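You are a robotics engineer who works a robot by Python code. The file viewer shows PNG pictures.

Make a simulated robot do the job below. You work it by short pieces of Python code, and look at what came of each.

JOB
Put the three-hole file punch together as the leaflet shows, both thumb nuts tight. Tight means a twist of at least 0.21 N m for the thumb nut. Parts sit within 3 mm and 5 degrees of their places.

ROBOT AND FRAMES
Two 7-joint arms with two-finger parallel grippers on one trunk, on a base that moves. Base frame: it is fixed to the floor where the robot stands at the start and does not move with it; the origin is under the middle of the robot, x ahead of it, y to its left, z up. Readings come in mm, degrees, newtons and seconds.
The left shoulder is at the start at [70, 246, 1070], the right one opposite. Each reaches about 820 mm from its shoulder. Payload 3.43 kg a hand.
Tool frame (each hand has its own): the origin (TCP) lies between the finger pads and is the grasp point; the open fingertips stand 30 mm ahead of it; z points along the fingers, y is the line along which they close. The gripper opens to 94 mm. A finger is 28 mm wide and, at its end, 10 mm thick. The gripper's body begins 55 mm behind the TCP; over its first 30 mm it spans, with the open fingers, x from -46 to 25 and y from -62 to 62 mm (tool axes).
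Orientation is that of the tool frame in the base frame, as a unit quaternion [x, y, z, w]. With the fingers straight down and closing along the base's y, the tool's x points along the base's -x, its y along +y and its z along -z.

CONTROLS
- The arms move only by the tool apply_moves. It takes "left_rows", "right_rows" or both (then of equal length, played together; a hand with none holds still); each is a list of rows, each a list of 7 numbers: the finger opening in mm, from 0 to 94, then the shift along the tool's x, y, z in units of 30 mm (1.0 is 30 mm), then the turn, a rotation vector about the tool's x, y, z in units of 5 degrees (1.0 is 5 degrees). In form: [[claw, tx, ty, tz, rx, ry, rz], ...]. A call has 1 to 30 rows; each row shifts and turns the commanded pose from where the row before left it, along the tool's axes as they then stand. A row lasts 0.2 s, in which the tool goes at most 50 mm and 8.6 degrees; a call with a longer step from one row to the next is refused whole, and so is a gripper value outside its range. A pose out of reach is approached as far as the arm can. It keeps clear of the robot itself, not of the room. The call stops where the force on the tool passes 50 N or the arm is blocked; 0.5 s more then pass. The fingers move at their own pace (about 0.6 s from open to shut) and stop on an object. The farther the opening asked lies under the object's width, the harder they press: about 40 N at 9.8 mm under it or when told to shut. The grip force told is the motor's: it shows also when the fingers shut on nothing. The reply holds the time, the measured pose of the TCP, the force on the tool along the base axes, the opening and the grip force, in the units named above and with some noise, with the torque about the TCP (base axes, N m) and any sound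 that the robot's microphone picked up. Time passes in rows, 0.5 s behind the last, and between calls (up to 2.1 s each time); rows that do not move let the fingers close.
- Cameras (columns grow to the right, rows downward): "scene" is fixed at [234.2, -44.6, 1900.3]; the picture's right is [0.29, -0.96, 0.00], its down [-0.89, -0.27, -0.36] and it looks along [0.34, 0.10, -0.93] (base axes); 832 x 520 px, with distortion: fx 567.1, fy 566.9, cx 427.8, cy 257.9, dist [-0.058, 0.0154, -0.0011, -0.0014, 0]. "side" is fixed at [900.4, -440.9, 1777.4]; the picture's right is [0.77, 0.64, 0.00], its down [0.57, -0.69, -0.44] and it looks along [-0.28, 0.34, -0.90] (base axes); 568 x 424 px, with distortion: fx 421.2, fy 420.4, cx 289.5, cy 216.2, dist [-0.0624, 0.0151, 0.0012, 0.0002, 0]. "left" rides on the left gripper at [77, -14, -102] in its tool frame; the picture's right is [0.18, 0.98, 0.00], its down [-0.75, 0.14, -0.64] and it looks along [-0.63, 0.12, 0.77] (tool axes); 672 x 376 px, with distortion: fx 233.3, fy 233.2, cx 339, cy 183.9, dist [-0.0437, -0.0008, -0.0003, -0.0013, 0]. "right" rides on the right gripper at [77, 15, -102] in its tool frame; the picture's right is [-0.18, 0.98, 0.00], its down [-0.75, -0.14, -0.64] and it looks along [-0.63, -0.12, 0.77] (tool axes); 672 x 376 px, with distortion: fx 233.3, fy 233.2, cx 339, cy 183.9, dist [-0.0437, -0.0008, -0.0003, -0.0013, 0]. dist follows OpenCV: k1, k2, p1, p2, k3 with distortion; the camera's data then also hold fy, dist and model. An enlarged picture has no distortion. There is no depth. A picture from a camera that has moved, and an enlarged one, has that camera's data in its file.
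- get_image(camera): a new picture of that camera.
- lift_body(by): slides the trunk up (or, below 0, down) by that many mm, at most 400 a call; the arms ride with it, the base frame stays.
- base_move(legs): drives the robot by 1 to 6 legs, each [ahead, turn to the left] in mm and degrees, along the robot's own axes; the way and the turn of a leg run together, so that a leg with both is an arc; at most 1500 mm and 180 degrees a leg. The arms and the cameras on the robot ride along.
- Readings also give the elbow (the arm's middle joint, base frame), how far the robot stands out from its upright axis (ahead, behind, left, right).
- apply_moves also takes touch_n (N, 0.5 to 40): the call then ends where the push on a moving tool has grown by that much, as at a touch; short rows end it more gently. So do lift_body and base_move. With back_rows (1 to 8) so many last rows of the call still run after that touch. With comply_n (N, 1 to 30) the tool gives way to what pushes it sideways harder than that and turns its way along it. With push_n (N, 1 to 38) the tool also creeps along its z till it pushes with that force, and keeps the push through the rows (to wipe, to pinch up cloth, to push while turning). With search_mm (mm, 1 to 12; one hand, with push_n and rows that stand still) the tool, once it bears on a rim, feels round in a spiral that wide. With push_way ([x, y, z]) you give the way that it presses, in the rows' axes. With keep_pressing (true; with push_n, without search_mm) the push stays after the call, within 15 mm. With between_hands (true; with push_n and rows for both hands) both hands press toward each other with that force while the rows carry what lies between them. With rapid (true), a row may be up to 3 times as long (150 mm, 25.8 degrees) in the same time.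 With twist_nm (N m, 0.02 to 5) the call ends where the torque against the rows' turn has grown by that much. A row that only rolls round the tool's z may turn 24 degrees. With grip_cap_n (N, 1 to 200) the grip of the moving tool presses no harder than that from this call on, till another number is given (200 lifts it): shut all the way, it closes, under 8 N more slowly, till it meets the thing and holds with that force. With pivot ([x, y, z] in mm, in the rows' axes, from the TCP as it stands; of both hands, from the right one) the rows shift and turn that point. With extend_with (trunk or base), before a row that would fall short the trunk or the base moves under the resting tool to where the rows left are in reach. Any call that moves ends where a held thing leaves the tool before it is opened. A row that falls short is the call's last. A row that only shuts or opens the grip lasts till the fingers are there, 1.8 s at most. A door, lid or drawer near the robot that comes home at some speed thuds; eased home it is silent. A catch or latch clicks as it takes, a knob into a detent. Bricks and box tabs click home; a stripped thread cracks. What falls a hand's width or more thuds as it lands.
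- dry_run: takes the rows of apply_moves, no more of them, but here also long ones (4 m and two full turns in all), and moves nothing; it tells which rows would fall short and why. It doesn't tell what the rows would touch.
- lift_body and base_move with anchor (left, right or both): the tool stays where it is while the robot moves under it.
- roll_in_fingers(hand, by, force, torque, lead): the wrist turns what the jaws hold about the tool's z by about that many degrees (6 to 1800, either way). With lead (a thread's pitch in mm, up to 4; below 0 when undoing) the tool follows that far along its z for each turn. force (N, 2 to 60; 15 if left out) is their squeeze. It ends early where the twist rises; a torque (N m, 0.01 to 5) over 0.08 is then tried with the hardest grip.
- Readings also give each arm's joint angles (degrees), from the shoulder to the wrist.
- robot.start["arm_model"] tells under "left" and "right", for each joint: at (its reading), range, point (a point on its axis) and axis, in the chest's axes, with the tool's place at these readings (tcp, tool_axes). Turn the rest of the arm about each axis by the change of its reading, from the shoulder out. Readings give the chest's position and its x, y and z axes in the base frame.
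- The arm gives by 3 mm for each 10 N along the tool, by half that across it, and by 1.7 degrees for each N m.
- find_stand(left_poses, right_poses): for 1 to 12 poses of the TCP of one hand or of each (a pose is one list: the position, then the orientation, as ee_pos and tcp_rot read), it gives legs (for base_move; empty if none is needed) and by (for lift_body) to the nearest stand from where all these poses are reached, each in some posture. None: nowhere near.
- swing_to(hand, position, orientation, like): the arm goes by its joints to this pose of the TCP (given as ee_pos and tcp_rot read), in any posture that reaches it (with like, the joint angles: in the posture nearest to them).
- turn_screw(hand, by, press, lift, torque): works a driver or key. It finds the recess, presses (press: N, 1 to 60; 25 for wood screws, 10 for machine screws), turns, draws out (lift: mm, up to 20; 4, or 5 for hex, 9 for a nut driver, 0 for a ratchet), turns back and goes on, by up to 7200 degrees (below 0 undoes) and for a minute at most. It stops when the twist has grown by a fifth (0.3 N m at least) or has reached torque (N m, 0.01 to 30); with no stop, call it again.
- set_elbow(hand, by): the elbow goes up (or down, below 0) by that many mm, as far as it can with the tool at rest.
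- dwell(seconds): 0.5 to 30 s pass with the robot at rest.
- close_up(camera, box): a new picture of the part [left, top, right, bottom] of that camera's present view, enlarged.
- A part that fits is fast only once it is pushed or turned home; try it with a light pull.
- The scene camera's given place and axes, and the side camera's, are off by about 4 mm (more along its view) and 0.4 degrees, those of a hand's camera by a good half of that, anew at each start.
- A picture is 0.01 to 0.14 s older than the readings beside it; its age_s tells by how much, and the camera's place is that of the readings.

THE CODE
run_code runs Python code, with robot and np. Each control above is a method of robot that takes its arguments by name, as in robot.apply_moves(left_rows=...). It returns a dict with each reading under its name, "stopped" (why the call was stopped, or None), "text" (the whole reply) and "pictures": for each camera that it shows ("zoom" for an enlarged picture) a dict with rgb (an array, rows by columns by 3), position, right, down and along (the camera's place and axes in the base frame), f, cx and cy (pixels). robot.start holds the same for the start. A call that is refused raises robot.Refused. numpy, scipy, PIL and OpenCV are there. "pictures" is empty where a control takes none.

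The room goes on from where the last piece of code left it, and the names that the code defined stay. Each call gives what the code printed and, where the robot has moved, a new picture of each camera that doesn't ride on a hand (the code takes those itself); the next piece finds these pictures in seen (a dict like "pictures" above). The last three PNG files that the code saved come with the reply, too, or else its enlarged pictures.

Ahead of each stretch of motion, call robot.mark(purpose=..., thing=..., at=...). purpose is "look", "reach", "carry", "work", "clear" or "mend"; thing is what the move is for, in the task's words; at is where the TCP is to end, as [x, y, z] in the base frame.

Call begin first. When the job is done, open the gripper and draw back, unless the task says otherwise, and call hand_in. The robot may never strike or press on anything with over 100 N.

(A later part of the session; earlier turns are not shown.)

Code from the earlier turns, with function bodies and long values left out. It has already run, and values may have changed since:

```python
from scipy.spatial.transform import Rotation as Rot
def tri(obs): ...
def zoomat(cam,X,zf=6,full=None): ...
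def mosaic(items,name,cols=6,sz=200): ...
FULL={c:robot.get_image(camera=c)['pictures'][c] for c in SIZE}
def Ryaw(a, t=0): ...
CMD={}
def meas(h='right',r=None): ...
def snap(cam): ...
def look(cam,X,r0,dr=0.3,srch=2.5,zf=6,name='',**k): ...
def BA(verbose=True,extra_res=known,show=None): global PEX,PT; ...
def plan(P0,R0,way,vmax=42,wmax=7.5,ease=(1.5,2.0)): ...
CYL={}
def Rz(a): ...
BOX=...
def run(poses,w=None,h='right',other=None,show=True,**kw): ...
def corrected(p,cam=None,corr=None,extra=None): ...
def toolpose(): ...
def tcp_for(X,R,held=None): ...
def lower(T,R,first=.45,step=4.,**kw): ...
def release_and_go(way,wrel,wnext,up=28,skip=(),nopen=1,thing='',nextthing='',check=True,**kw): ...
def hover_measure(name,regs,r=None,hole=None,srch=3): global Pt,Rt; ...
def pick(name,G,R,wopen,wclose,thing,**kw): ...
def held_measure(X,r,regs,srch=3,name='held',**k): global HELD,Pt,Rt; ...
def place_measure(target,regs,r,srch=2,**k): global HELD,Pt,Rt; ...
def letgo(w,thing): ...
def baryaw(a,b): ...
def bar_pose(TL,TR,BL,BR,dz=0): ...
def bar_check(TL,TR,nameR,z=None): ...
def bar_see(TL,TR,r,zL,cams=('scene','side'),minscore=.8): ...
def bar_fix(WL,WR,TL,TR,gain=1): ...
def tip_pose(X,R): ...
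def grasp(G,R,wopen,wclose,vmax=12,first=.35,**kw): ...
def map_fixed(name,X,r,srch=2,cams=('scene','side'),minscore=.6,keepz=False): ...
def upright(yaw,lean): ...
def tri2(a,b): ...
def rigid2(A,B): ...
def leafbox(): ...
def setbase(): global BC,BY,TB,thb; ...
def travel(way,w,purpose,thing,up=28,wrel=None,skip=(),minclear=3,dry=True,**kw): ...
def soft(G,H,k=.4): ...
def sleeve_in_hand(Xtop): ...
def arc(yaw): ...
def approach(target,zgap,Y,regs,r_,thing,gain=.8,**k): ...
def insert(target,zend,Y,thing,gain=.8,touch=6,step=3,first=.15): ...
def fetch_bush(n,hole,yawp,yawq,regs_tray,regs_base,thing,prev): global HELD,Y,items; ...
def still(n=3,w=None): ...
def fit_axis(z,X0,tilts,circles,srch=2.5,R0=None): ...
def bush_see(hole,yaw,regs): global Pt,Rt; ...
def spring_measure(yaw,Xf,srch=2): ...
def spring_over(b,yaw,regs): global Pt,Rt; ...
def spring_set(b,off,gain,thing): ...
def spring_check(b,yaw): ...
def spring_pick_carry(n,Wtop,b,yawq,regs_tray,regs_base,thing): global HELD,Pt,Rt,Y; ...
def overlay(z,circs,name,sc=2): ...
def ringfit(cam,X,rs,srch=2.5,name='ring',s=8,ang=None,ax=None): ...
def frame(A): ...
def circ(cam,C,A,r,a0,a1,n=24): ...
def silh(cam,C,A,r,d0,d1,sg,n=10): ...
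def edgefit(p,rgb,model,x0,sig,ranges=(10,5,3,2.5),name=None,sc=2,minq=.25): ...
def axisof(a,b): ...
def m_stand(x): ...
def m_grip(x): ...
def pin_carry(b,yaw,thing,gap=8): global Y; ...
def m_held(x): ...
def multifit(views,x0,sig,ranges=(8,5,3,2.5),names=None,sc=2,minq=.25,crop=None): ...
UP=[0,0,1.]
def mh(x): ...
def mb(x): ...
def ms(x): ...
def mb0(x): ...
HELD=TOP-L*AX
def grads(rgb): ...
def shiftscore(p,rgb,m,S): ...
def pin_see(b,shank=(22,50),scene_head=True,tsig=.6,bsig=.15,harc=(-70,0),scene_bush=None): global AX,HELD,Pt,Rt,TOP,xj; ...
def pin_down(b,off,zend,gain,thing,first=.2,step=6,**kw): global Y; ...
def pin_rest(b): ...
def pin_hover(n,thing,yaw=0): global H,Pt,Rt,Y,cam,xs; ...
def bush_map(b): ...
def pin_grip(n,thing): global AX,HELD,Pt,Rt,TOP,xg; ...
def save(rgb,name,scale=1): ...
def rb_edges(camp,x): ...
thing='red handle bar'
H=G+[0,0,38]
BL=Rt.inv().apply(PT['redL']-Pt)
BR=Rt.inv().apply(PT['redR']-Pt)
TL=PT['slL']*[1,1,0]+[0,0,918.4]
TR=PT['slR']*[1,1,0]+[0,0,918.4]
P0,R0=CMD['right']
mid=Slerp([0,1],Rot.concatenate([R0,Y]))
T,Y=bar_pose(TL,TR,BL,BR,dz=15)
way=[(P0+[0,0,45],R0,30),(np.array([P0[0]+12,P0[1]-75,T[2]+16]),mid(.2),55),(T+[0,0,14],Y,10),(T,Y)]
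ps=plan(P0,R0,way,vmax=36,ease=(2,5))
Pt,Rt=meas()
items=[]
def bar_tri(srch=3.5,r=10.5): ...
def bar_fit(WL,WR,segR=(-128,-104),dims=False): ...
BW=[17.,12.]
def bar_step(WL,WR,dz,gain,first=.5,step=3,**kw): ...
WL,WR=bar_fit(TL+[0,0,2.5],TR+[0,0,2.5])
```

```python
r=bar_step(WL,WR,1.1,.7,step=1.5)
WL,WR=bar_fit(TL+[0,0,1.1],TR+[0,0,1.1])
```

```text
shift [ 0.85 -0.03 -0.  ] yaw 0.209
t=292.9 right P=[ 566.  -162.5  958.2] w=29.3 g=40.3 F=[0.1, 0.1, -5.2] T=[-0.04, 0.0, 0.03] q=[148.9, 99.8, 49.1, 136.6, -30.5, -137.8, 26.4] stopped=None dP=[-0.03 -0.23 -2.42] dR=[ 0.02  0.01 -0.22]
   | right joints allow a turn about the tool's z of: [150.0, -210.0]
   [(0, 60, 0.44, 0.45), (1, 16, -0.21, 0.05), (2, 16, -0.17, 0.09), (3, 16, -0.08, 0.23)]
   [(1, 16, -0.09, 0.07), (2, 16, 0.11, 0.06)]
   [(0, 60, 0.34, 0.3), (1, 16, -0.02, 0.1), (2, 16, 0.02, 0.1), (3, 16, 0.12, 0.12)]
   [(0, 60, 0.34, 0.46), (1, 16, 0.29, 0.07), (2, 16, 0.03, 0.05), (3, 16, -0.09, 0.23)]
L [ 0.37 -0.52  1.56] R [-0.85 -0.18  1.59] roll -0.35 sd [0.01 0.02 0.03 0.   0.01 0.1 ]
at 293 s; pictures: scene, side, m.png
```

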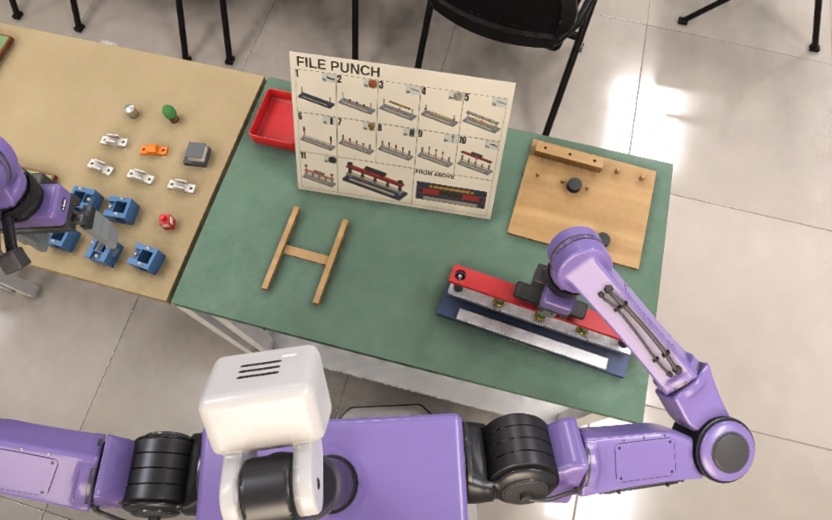

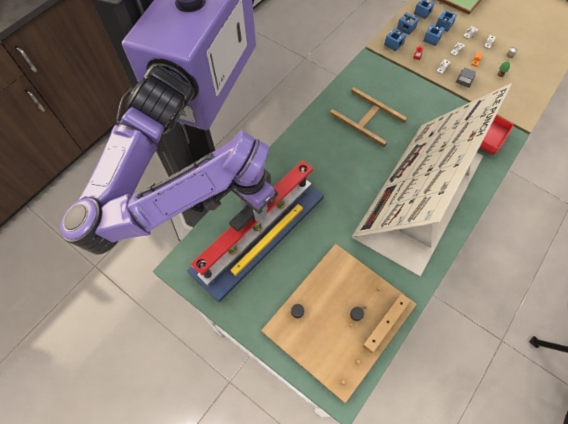

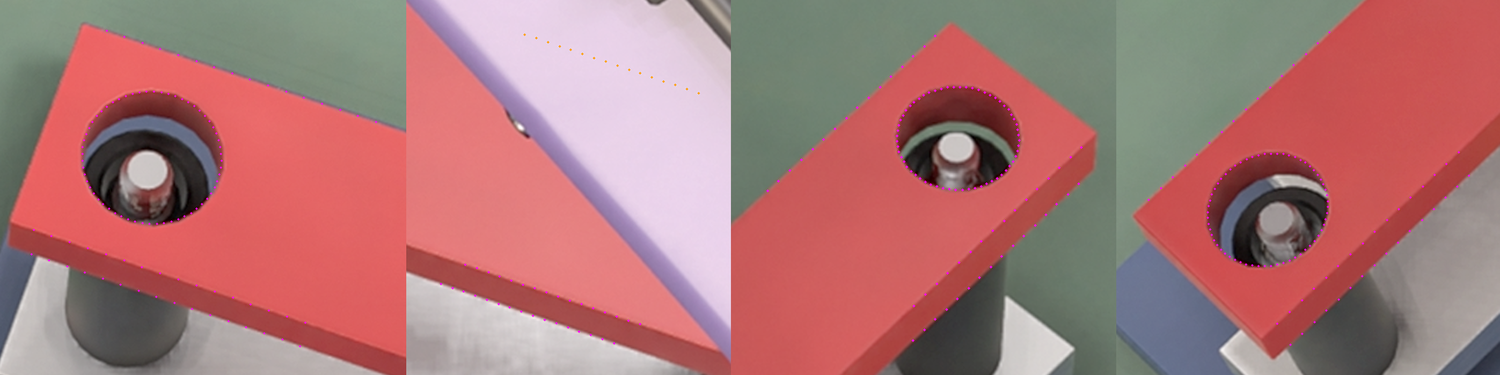

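```python
T,R=bar_fix(WL,WR,TL,TR,.7);R=Rz(.08)*CMD['right'][1];T=T+[0,0,-4.6]
robot.mark(purpose='carry',thing=thing,at=list(map(float,T)));r=lower(T,R,first=.25,step=1.2,touch_n=3)
WL,WR=bar_fit(TL+[0,0,-2.5],TR+[0,0,-2.5])
```

```text
shift [ 0.24  0.35 -0.  ] yaw 0.214
t=294.2 right P=[ 565.3 -162.5  954.1] w=29.3 g=39.9 F=[0.4, -0.1, -4.8] T=[0.0, -0.01, 0.06] q=[148.8, 100.1, 48.3, 136.9, -32.0, -136.9, 25.7] stopped=None dP=[-0.89 -0.48 -1.92] dR=[-0.15 -0.15 -0.06]
   | right joints allow a turn about the tool's z of: [150.0, -210.0]
   [(0, 60, 0.44, 0.39), (1, 16, -0.04, 0.06), (2, 16, -0.12, 0.04), (3, 16, -0.1, 0.18)]
   [(1, 16, -0.09, 0.06), (2, 16, 0.08, 0.07)]
   [(0, 60, 0.33, 0.28), (1, 16, -0.04, 0.11), (2, 16, 0.03, 0.09), (3, 16, 0.11, 0.12)]
   [(0, 59, 0.35, 0.45), (1, 16, 0.29, 0.06), (2, 16, 0.05, 0.08), (3, 16, -0.16, 0.21)]
L [-0.05  0.34 -3.4 ] R [-1.11  0.67 -3.25] roll -0.43 sd [0.01 0.02 0.03 0.   0.01 0.1 ]
at 294 s; pictures: scene, side, m.png
```

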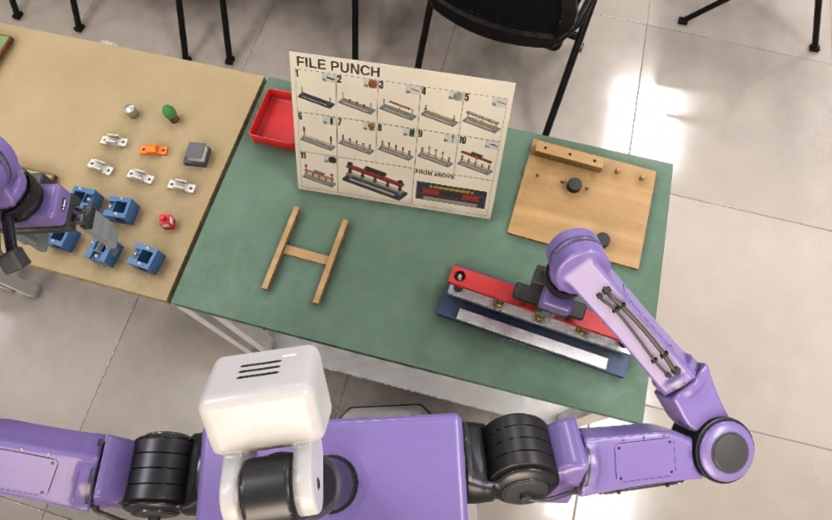

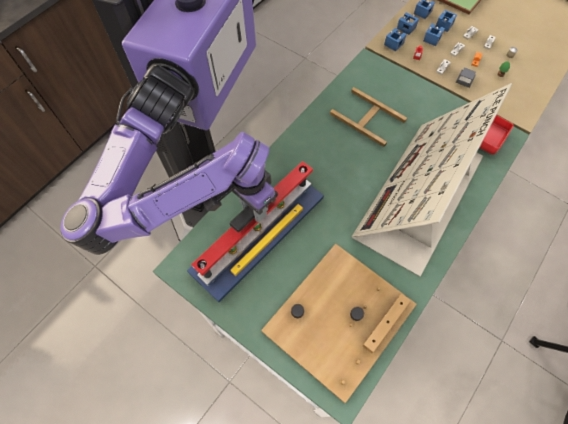

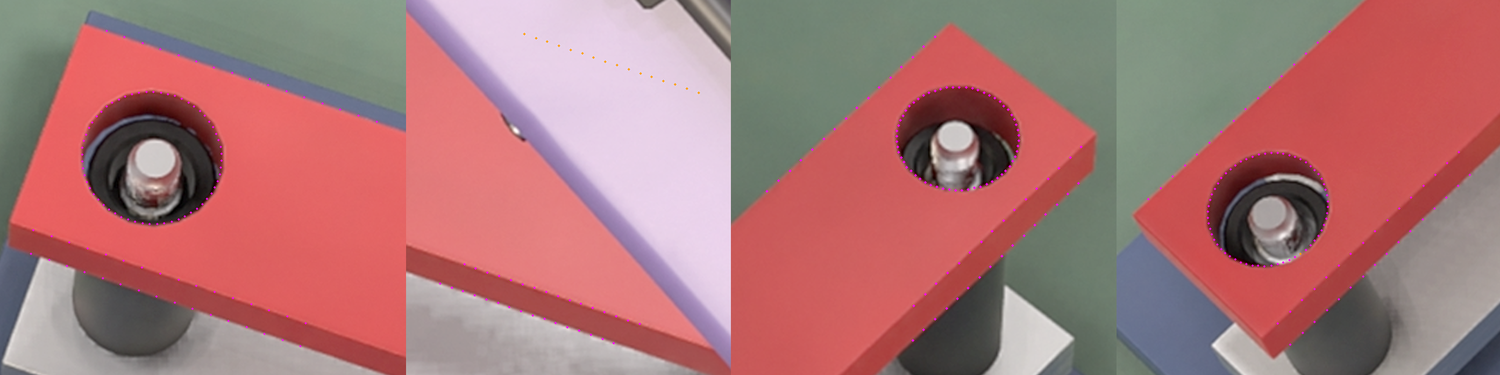

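```python
r=bar_step(WL,WR,-18.3,.6,first=.3,step=2.5,touch_n=5)
dz=meas()[0][2]-954.1-3.3;print('expected dz',dz)
WL,WR=bar_fit(TL+[0,0,dz],TR+[0,0,dz])
```

```text
shift [ 0.58 -0.5   0.  ] yaw 0.186
t=296.0 right P=[ 565.5 -161.7  940.1] w=29.3 g=39.8 F=[1.4, -0.8, 0.1] T=[-0.06, -0.02, 0.01] q=[148.4, 101.2, 46.0, 137.4, -36.2, -134.6, 23.1] stopped=None dP=[-1.04  0.62 -0.94] dR=[ 0.02 -0.15  0.08]
   | right joints allow a turn about the tool's z of: [150.0, -210.0]
expected dz -17.3
   [(0, 51, 0.78, 0.66), (1, 16, 0.06, 0.06), (2, 16, -0.01, 0.06), (3, 16, -0.0, 0.21)]
   [(1, 16, -0.05, 0.06), (2, 16, 0.07, 0.1)]
   [(0, 49, 0.39, 0.75), (1, 16, -0.17, 0.13), (2, 16, 0.01, 0.11), (3, 16, 0.0, 0.18)]
   [(0, 48, 0.32, 0.81), (1, 16, -0.14, 0.25), (2, 16, -0.05, 0.13), (3, 16, -0.34, 0.22)]
L [ -0.2    0.55 -17.38] R [  1.     0.77 -17.4 ] roll -0.57 sd [0.01 0.03 0.03 0.   0.01 0.1 ]
at 296 s; pictures: scene, side, m.png
```

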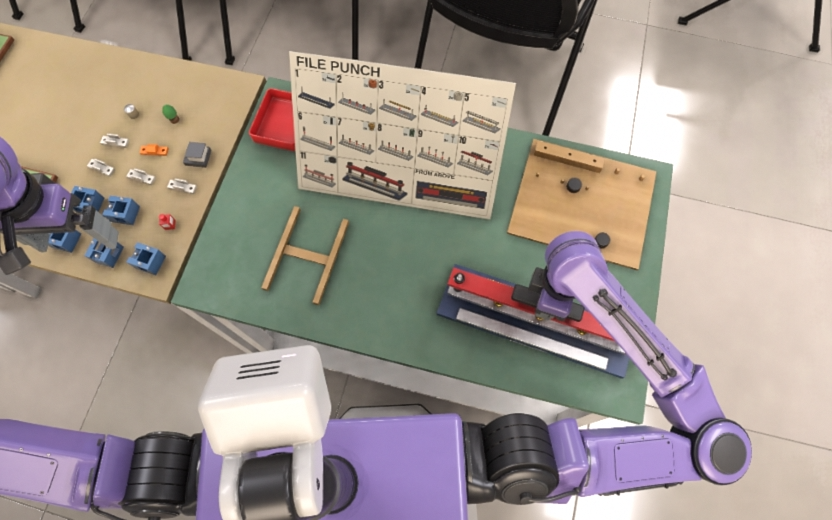

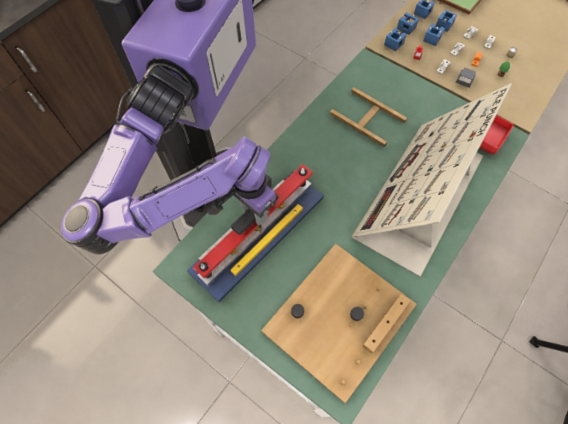

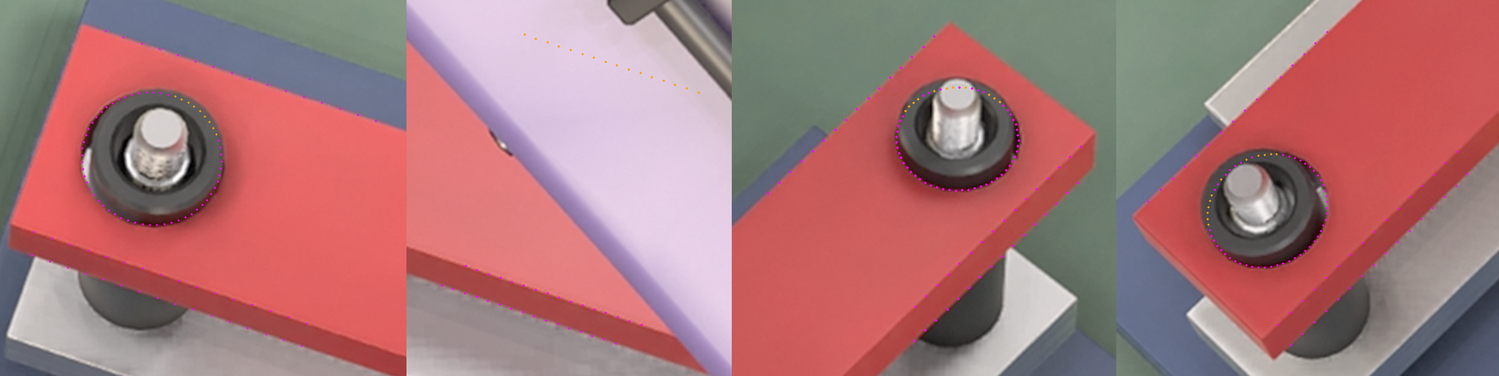

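```python
def poly(C,Rc,phi,A=UP,cam=None,sector=None,n=4,N=12):
    "edges of an N-gon with corner radius Rc; phi: direction of a flat's normal (deg). sector: (a0,a1) of normals, relative to the way to the camera"
    u,v,A=frame(A);P=[];T=[];a=Rc*np.cos(np.pi/N);h=Rc*np.sin(np.pi/N)
    if sector is not None: d=np.array(cam)-C;c0=np.degrees(np.arctan2(d@v,d@u))
    for k in (range(N) if not isinstance(sector,list) else sector):
        t=np.radians(phi+360/N*k);nn=np.cos(t)*u+np.sin(t)*v;tt=-np.sin(t)*u+np.cos(t)*v
        for s in np.linspace(-.65,.65,n): P.append(C+a*nn+s*h*tt);T.append(tt)
    return np.array(P),np.array(T)
def sect(cam,C,phi,a0,a1,N=12):
    d=np.array(cam)-C;c0=np.degrees(np.arctan2(d[1],d[0]));return [k for k in range(N) if (phi+360/N*k-c0-a0)%360<=(a1-a0)]
NUT={}
snap('scene');snap('side')
for n in('nut2','nut1'):
    Z=[zoomat(c,PT[n],zf=12 if c=='scene' else 9,full=corrected(FULL[c],c)) for c in('scene','side')];Pz=[corrected(z) for z in Z]
    def mk(p,phi0):
        cp=np.array(p['position']);far=sect(cp,PT[n],phi0,105,255);near=sect(cp,PT[n],phi0,-75,75)
        return lambda x:[poly(x[:3],x[4],x[3],cam=cp,sector=far),poly(x[:3]*[1,1,0]+[0,0,808.4],x[5],x[3],cam=cp,sector=near)]
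    S=np.array(np.meshgrid(np.arange(-1.5,1.6,.5),np.arange(-1.5,1.6,.5),[0.],indexing='ij')).reshape(3,-1).T
    sc=[(sum(shiftscore(p,z['rgb'],mk(p,phi)(np.array([*PT[n],phi,15,15])),S) for p,z in zip(Pz,Z)),phi) for phi in np.arange(0,30,2.)]
    s,phi=max(sc,key=lambda t:t[0].max());x0=[*(PT[n]+S[s.argmax()]),phi,15,15]
    x,sd,st=multifit([(p,z['rgb'],mk(p,phi)) for p,z in zip(Pz,Z)],x0,[1,1,1,5,.5,.5],ranges=(5,3,2),names=n+'.png');print(n,x,sd,st);NUT[n]=x
```

```text
nut2 [ 769.   -254.69  823.61   24.57   15.49   15.32] [0.03 0.02 0.14 0.43 0.05 0.03] [[(0, 20, -0.08, 0.23), (1, 14, -0.19, 0.68)], [(0, 20, 0.08, 0.1), (1, 20, 0.13, 0.23)]]
nut1 [ 878.23 -172.95  823.64   20.71   15.61   15.16] [0.03 0.03 0.14 0.48 0.06 0.03] [[(0, 20, -0.26, 0.47), (1, 20, 0.08, 0.41)], [(0, 20, 0.23, 0.28), (1, 20, -0.06, 0.36)]]
at 296 s; pictures: nut2.png, nut1.png
```

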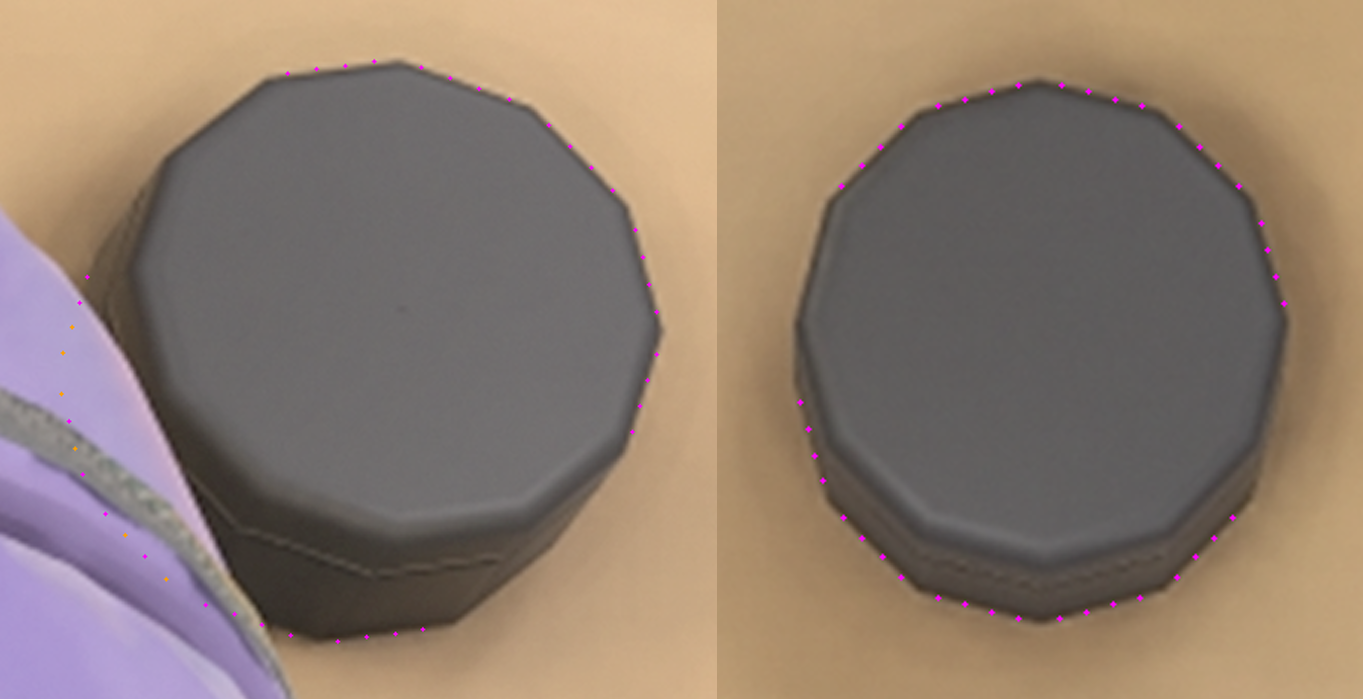

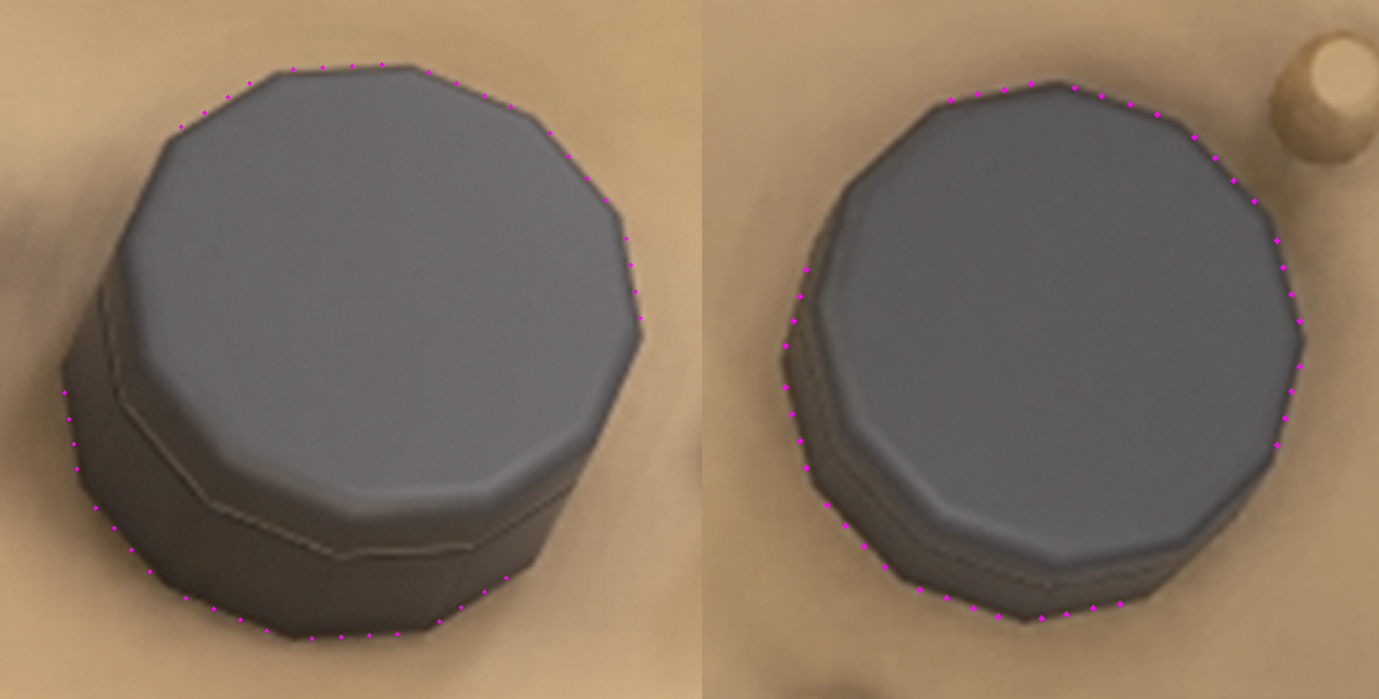

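```python
letgo(46,thing)
Cm=(TL+TR)/2*[1,1,0];Qb=Rz(baryaw('slL','slR')-90)
BOX['red']=(Cm+[0,0,895],[17,183,6],Qb);BOX['handle']=(Cm+[0,0,927],[14.6,65,8],Qb)
for k in('sgL','sgM','sgR'): CYL.pop(k)
def nut_hover(n,yaw,thing,way0,up):
    global Y,H,Pt,Rt,xn
    Y=Ryaw(yaw);H=NUT[n][:3]*[1,1,0]+[0,0,862];P0,R0=CMD['right']
    travel(way0+[(H+[-14,5,36],Y,25),(H+[0,0,6],Y,5),(H,Y)],46,'reach',thing,up=up,ease=(1.5,3))
    snap('right');Pt,Rt=toolpose();xn=nut_fit(NUT[n][:3],NUT[n][3])
def nut_fit(C,phi,far=(105,255),near=(-75,75),sr=4,A=UP,zsig=1.5):
    "nut's upper corner ring (15.2 over its underside) from the hand camera"
    z=zoomat('right',C-[0,0,6],zf=4,full=corrected(FULL['right'],'right'));p=corrected(z);cp=np.array(p['position']);f=sect(cp,C,phi,*far);nr=sect(cp,C,phi,*near)
    m=lambda x:[poly(x[:3],15.5,x[3],A,cp,f,6),poly(x[:3]-15.2*np.array(A),15.3,x[3],A,cp,nr,6)]
    g=np.arange(-sr,sr+.01,.25);S=np.array(np.meshgrid(g,g,[-1.5,0,1.5],indexing='ij')).reshape(3,-1).T;x0=np.array([*C,phi]);x0[:3]+=S[(shiftscore(p,z['rgb'],m(x0),S)-.003*(S**2).sum(1)).argmax()]
    x,sd,st=multifit([(p,z['rgb'],m)],x0,[2,2,zsig,4],ranges=(6,4,2.5),names='m.png',minq=.12);print('nut',x,sd,st,'in tool',Rt.inv().apply(x[:3]-Pt));return x
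thing='first thumb nut';P0,R0=CMD['right']
nut_hover('nut2',NUT['nut2'][3]+90,thing,[(P0+[60,-25,52],Rz(8)*R0,40)],44)
save(FULL['right']['rgb'],'r.png',2)
```

```text
t=297.0 right P=[ 565.8 -161.7  940.2] w=45.7 g=0.1 F=[-0.6, -0.1, 0.4] T=[-0.01, -0.03, -0.01] q=[148.4, 101.1, 46.0, 137.1, -36.1, -134.6, 23.0] stopped=None dP=[-0.74  0.62 -0.84] dR=[0.02 0.01 0.08]
   | left_mean force: [0.33, 0.27, -0.24] | right_mean force: [-0.26, -0.3, -1.43] | right joints allow a turn about the tool's z of: [150.0, -210.0]
10 rows [('handle', 8.2, 0), ('nut2', 11.0, 9), ('red', 23.9, 0)]
t=299.6 right P=[ 768.6 -254.2  858.6] w=45.7 g=0.1 F=[0.2, -0.6, 0.2] T=[0.0, 0.02, 0.0] q=[128.2, 73.6, 39.4, 87.3, -51.6, -92.1, -59.5] stopped=None dP=[-0.4   0.49 -3.4 ] dR=[ 0.1  -0.06  0.18]
   | right joints allow a turn about the tool's z of: [300.0, -110.0]
nut [ 768.66 -253.    825.94   24.97] [0.03 0.06 0.12 0.47] [[(0, 30, -0.08, 0.27), (1, 30, 0.14, 0.37)]] in tool [ 0.1   0.04 35.38]
at 300 s; pictures: scene, side, m.png, r.png
```

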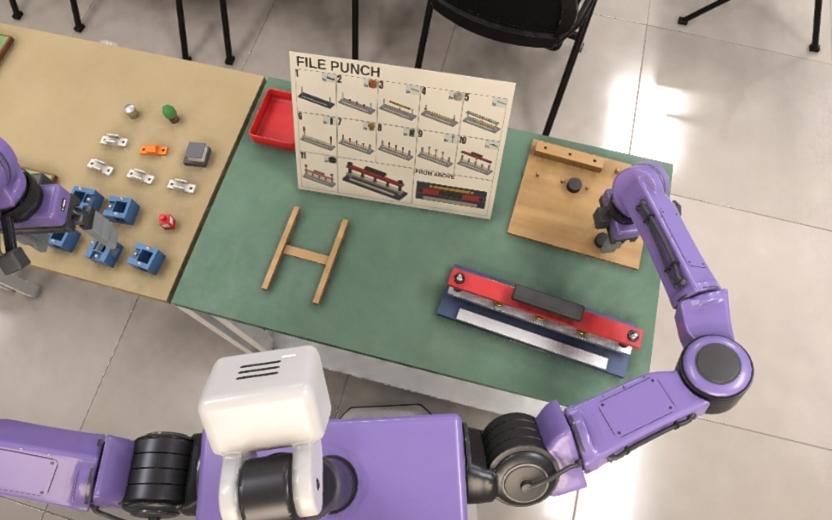

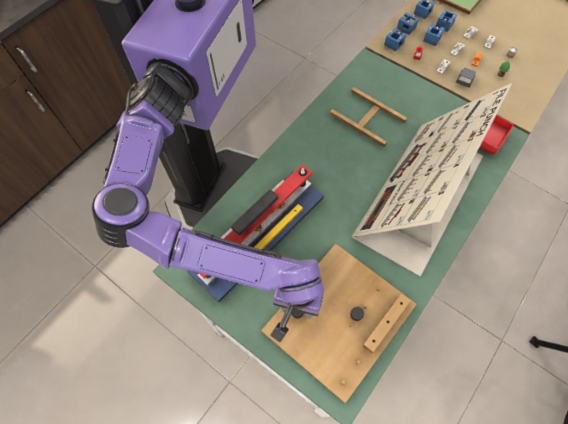

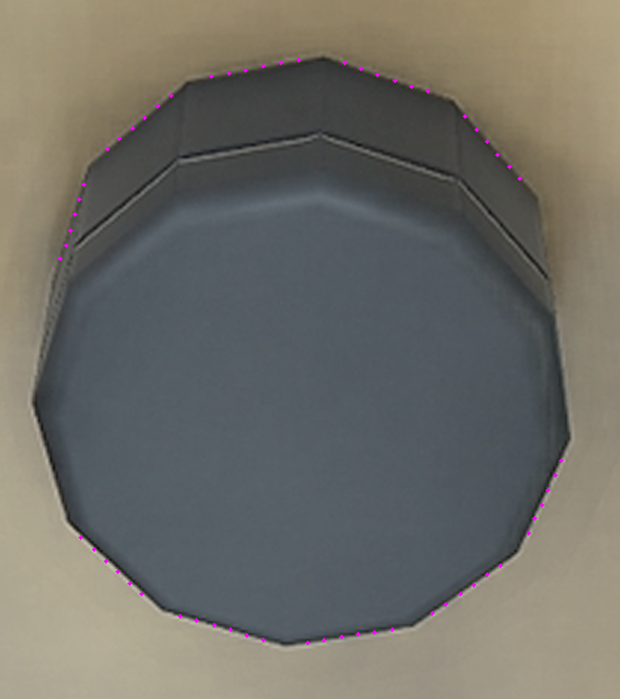

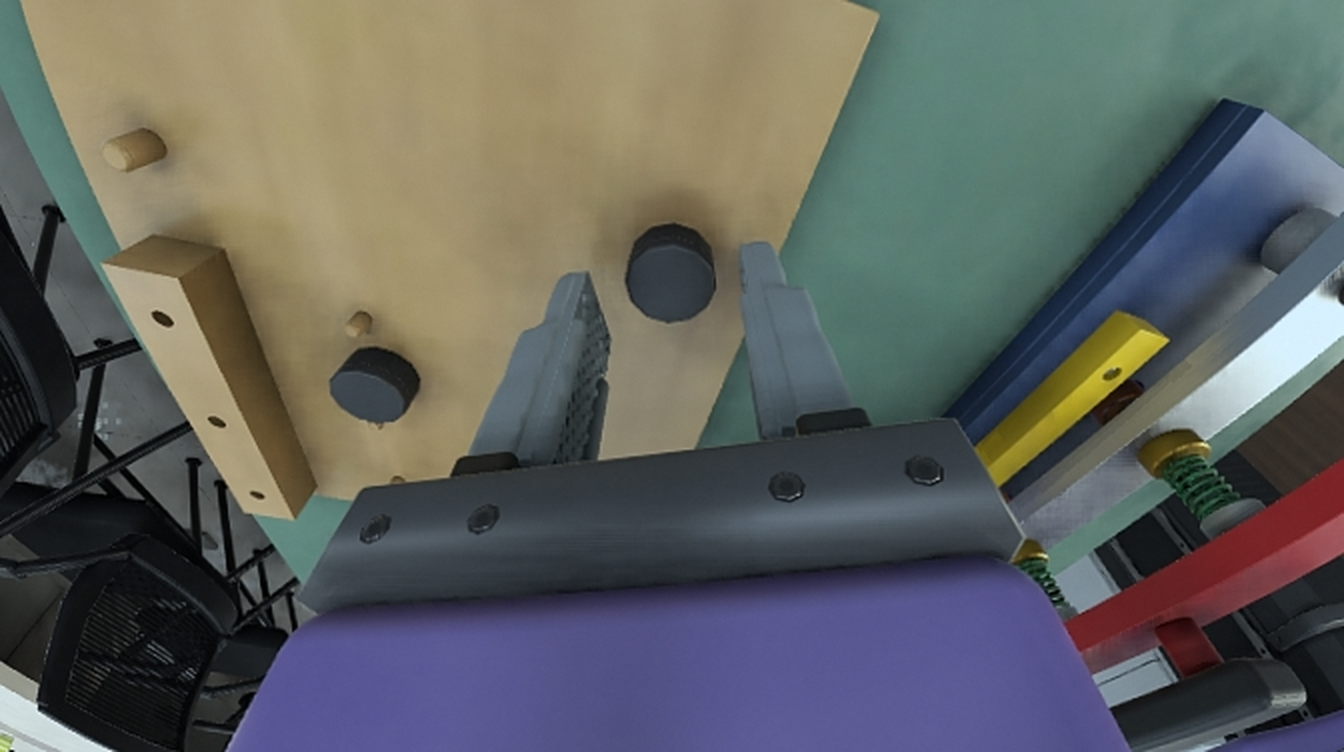

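```python
def nut_grip(n,thing,zt=17.5):
    global Pt,Rt,NT,NPH,HELD
    t=Rt.inv().apply(xn[:3]-Pt);Ptrue=NUT[n][:3]-Rt.apply(t);CMD['right']=(Ptrue,Rt);G=NUT[n][:3]+[0,0,zt];T=soft(G,H)
    r=pick(n,T,Y,46,15,thing,vmax=8);assert 27<r['right_width']<32
    snap('right');Pt,Rt=toolpose();x=nut_fit(Pt+Rt.apply([0,-.2,zt]),NUT[n][3],far=(135,225),near=(-48,48),sr=2.5,zsig=.8)
    NT=Rt.inv().apply(x[:3]-Pt);yaw=np.degrees(np.arctan2(*(-Rt.apply([1,0,0]))[1::-1]));NPH=x[3]-yaw;HELD=NT+Rt.inv().apply([0,0,-15.2])
    print('NT',NT,'NPH',NPH,'underside',HELD,'tilt of tool',Rt.apply([0,0,57.3])[:2]);CMD['right']=(NUT[n][:3]-Rt.apply(NT),Rt);del CYL[n]
nut_grip('nut2',thing)
snap('scene');snap('side');items=[]
for n in('postL','postR'):
    map_fixed(n,PT[n],3,keepz=True);map_fixed('sl'+n[-1],PT[n]*[1,1,0]+[0,0,906.4],7.35,keepz=True)
mosaic(items,'m2.png',cols=4,sz=260)
z=zoomat('right',[566,-246,850],zf=3,full=corrected(FULL['right'],'right'));save(z['rgb'],'z.png',2)
```

```text
t=301.6 right P=[ 768.  -254.2  841.1] w=29.9 g=40.3 F=[-0.6, -0.4, -0.5] T=[0.02, -0.01, -0.01] q=[126.1, 73.1, 38.6, 87.0, -52.9, -88.5, -60.6] stopped=None dP=[-0.99  0.47 -0.01] dR=[ 0.06  0.1  -0.48]
   | left_mean force: [0.01, -0.05, 0.13] | right_mean force: [0.22, 0.19, 0.16] | right joints allow a turn about the tool's z of: [300.0, -110.0]
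nut [ 767.15 -252.73  824.74   24.5 ] [0.03 0.06 0.1  0.48] [[(0, 18, -0.01, 0.13), (1, 24, 0.02, 0.31)]] in tool [-0.32 -0.03 16.81]
NT [-0.32 -0.03 16.81] NPH -89.7112489439377 underside [-0.3  -0.04 32.01] tilt of tool [-0.07  0.02]
postL [574.29   2.11 915.94] d [ 0.06 -0.03  0.  ] None [('scene', np.float64(1.18)), ('side', np.float64(1.12))]
slL [574.28   2.33 906.4 ] d [-0.02  0.22  0.  ] None [('scene', np.float64(0.85)), ('side', np.float64(0.68))]
postR [ 558.06 -327.43  916.11] d [0.03 0.03 0.  ] None [('scene', np.float64(1.49))]
slR [ 558.69 -327.62  906.4 ] d [ 0.62 -0.19  0.  ] None [('scene', np.float64(1.09))]
at 302 s; pictures: scene, side, m.png, m2.png, z.png
```

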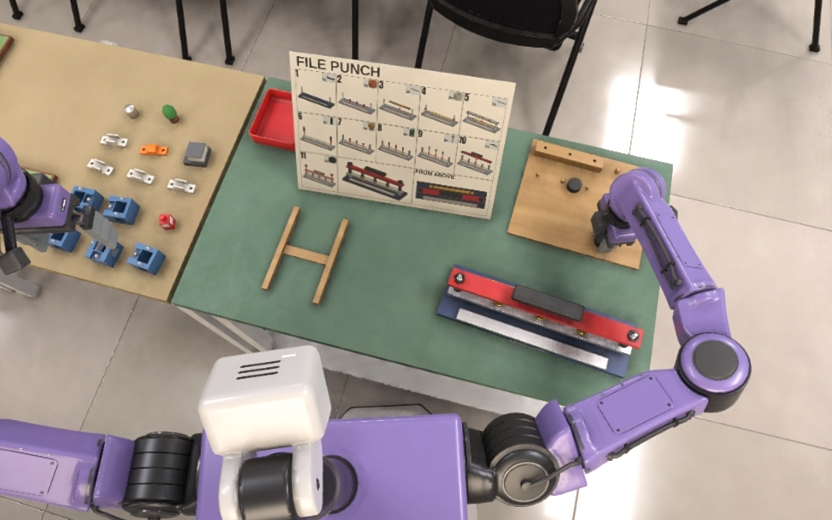

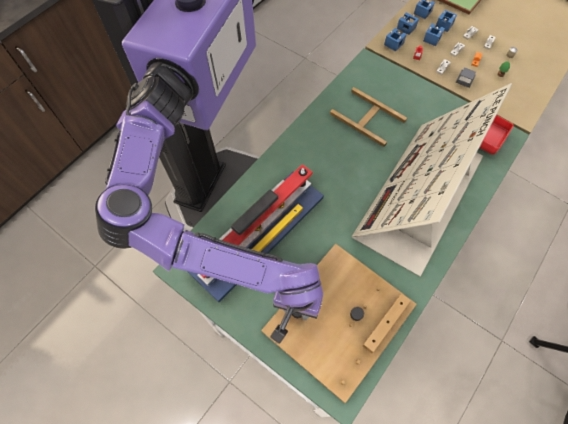

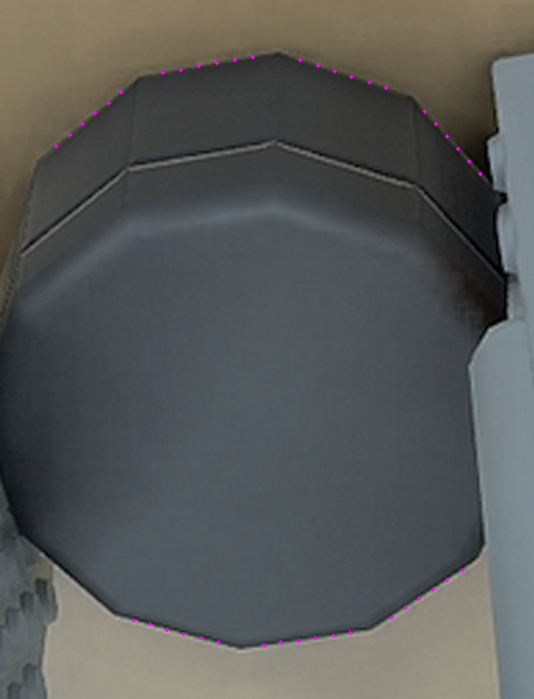

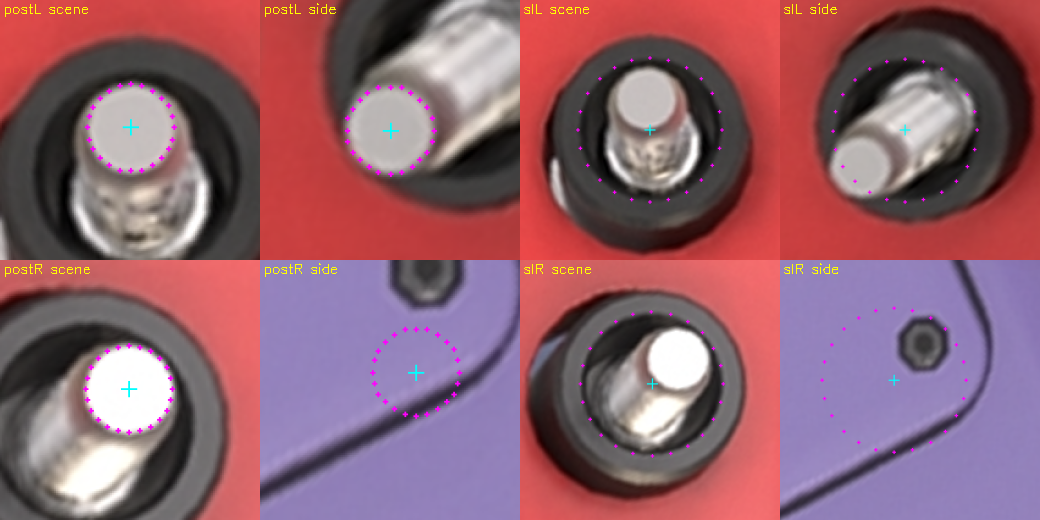

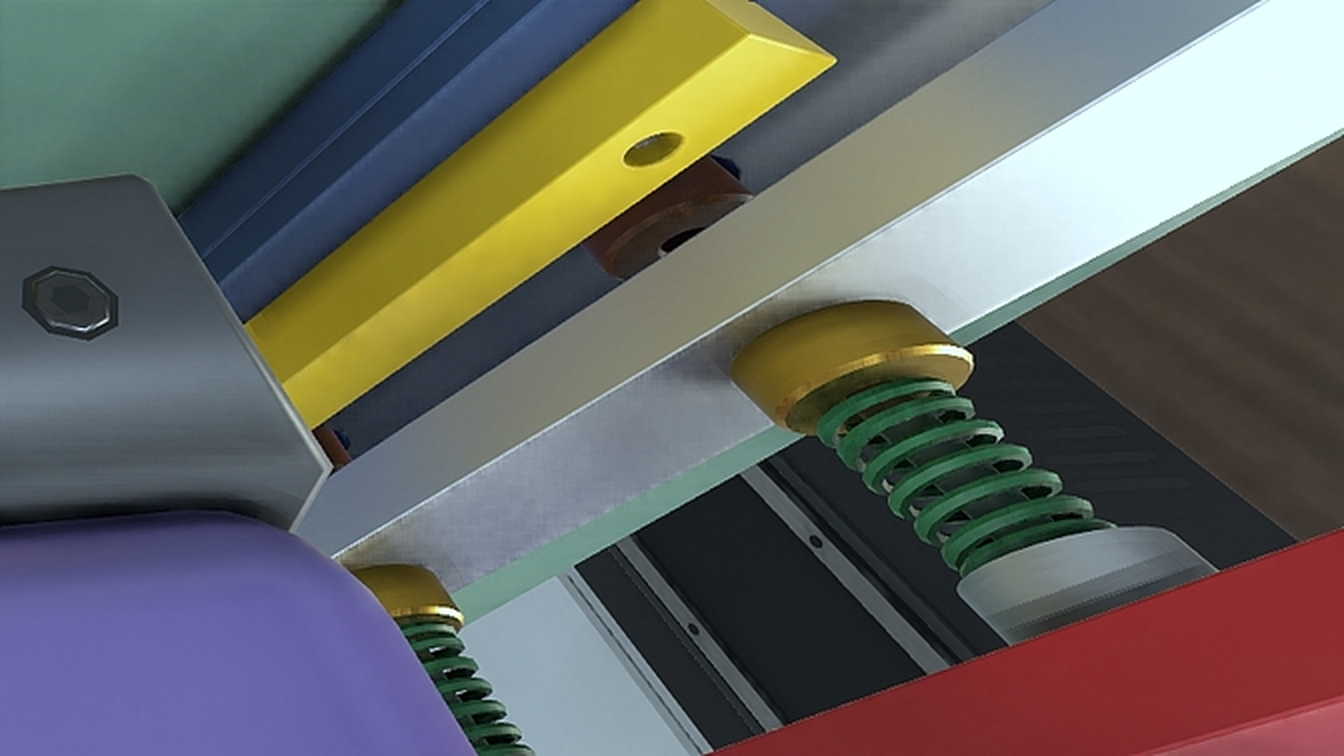

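```python
PT['postR'][2]=PT['postL'][2]=916.0
def nut_carry(post,yaw,thing,way,up):
    global Y
    Y=Ryaw(yaw);Hh=tcp_for(PT[post]+[0,0,10],Y)
    travel(way(Hh)+[(Hh+[0,0,16],Y,12),(Hh,Y)],15,'carry',thing,up=up,ease=(1.5,4))
P0,R0=CMD['right']
nut_carry('postR',145,thing,lambda Hh:[(np.array([Hh[0]+95,Hh[1]+30,Hh[2]+22]),Ryaw(133),60)],50)
snap('right');snap('scene');snap('side');Pt,Rt=toolpose();X=Pt+Rt.apply(HELD);print(X-PT['postR'])
save(FULL['right']['rgb'],'r.png',2)
z=zoomat('right',PT['postR']+[0,0,0],zf=4,full=corrected(FULL['right'],'right'));save(z['rgb'],'z.png',2)
zs=zoomat('scene',PT['postR']+[0,0,10],zf=10,full=corrected(FULL['scene'],'scene'));save(zs['rgb'],'zs.png',1.5)
```

```text
11 rows [('postR', 15.0, 10), ('board', 15.8, 0), ('table', 21.3, 0), ('slR', 21.7, 10)]
t=304.3 right P=[ 557.8 -327.6  959.3] w=29.9 g=40.0 F=[0.0, 0.0, 0.2] T=[-0.02, 0.0, -0.03] q=[119.3, 121.0, 84.4, 127.5, -25.5, -153.0, -53.7] stopped=None dP=[-0.49  0.04  1.29] dR=[ 0.11 -0.03  0.09]
   | right joints allow a turn about the tool's z of: [280.0, -120.0]
[-0.06  0.37 11.62]
at 304 s; pictures: scene, side, r.png, z.png, zs.png
```

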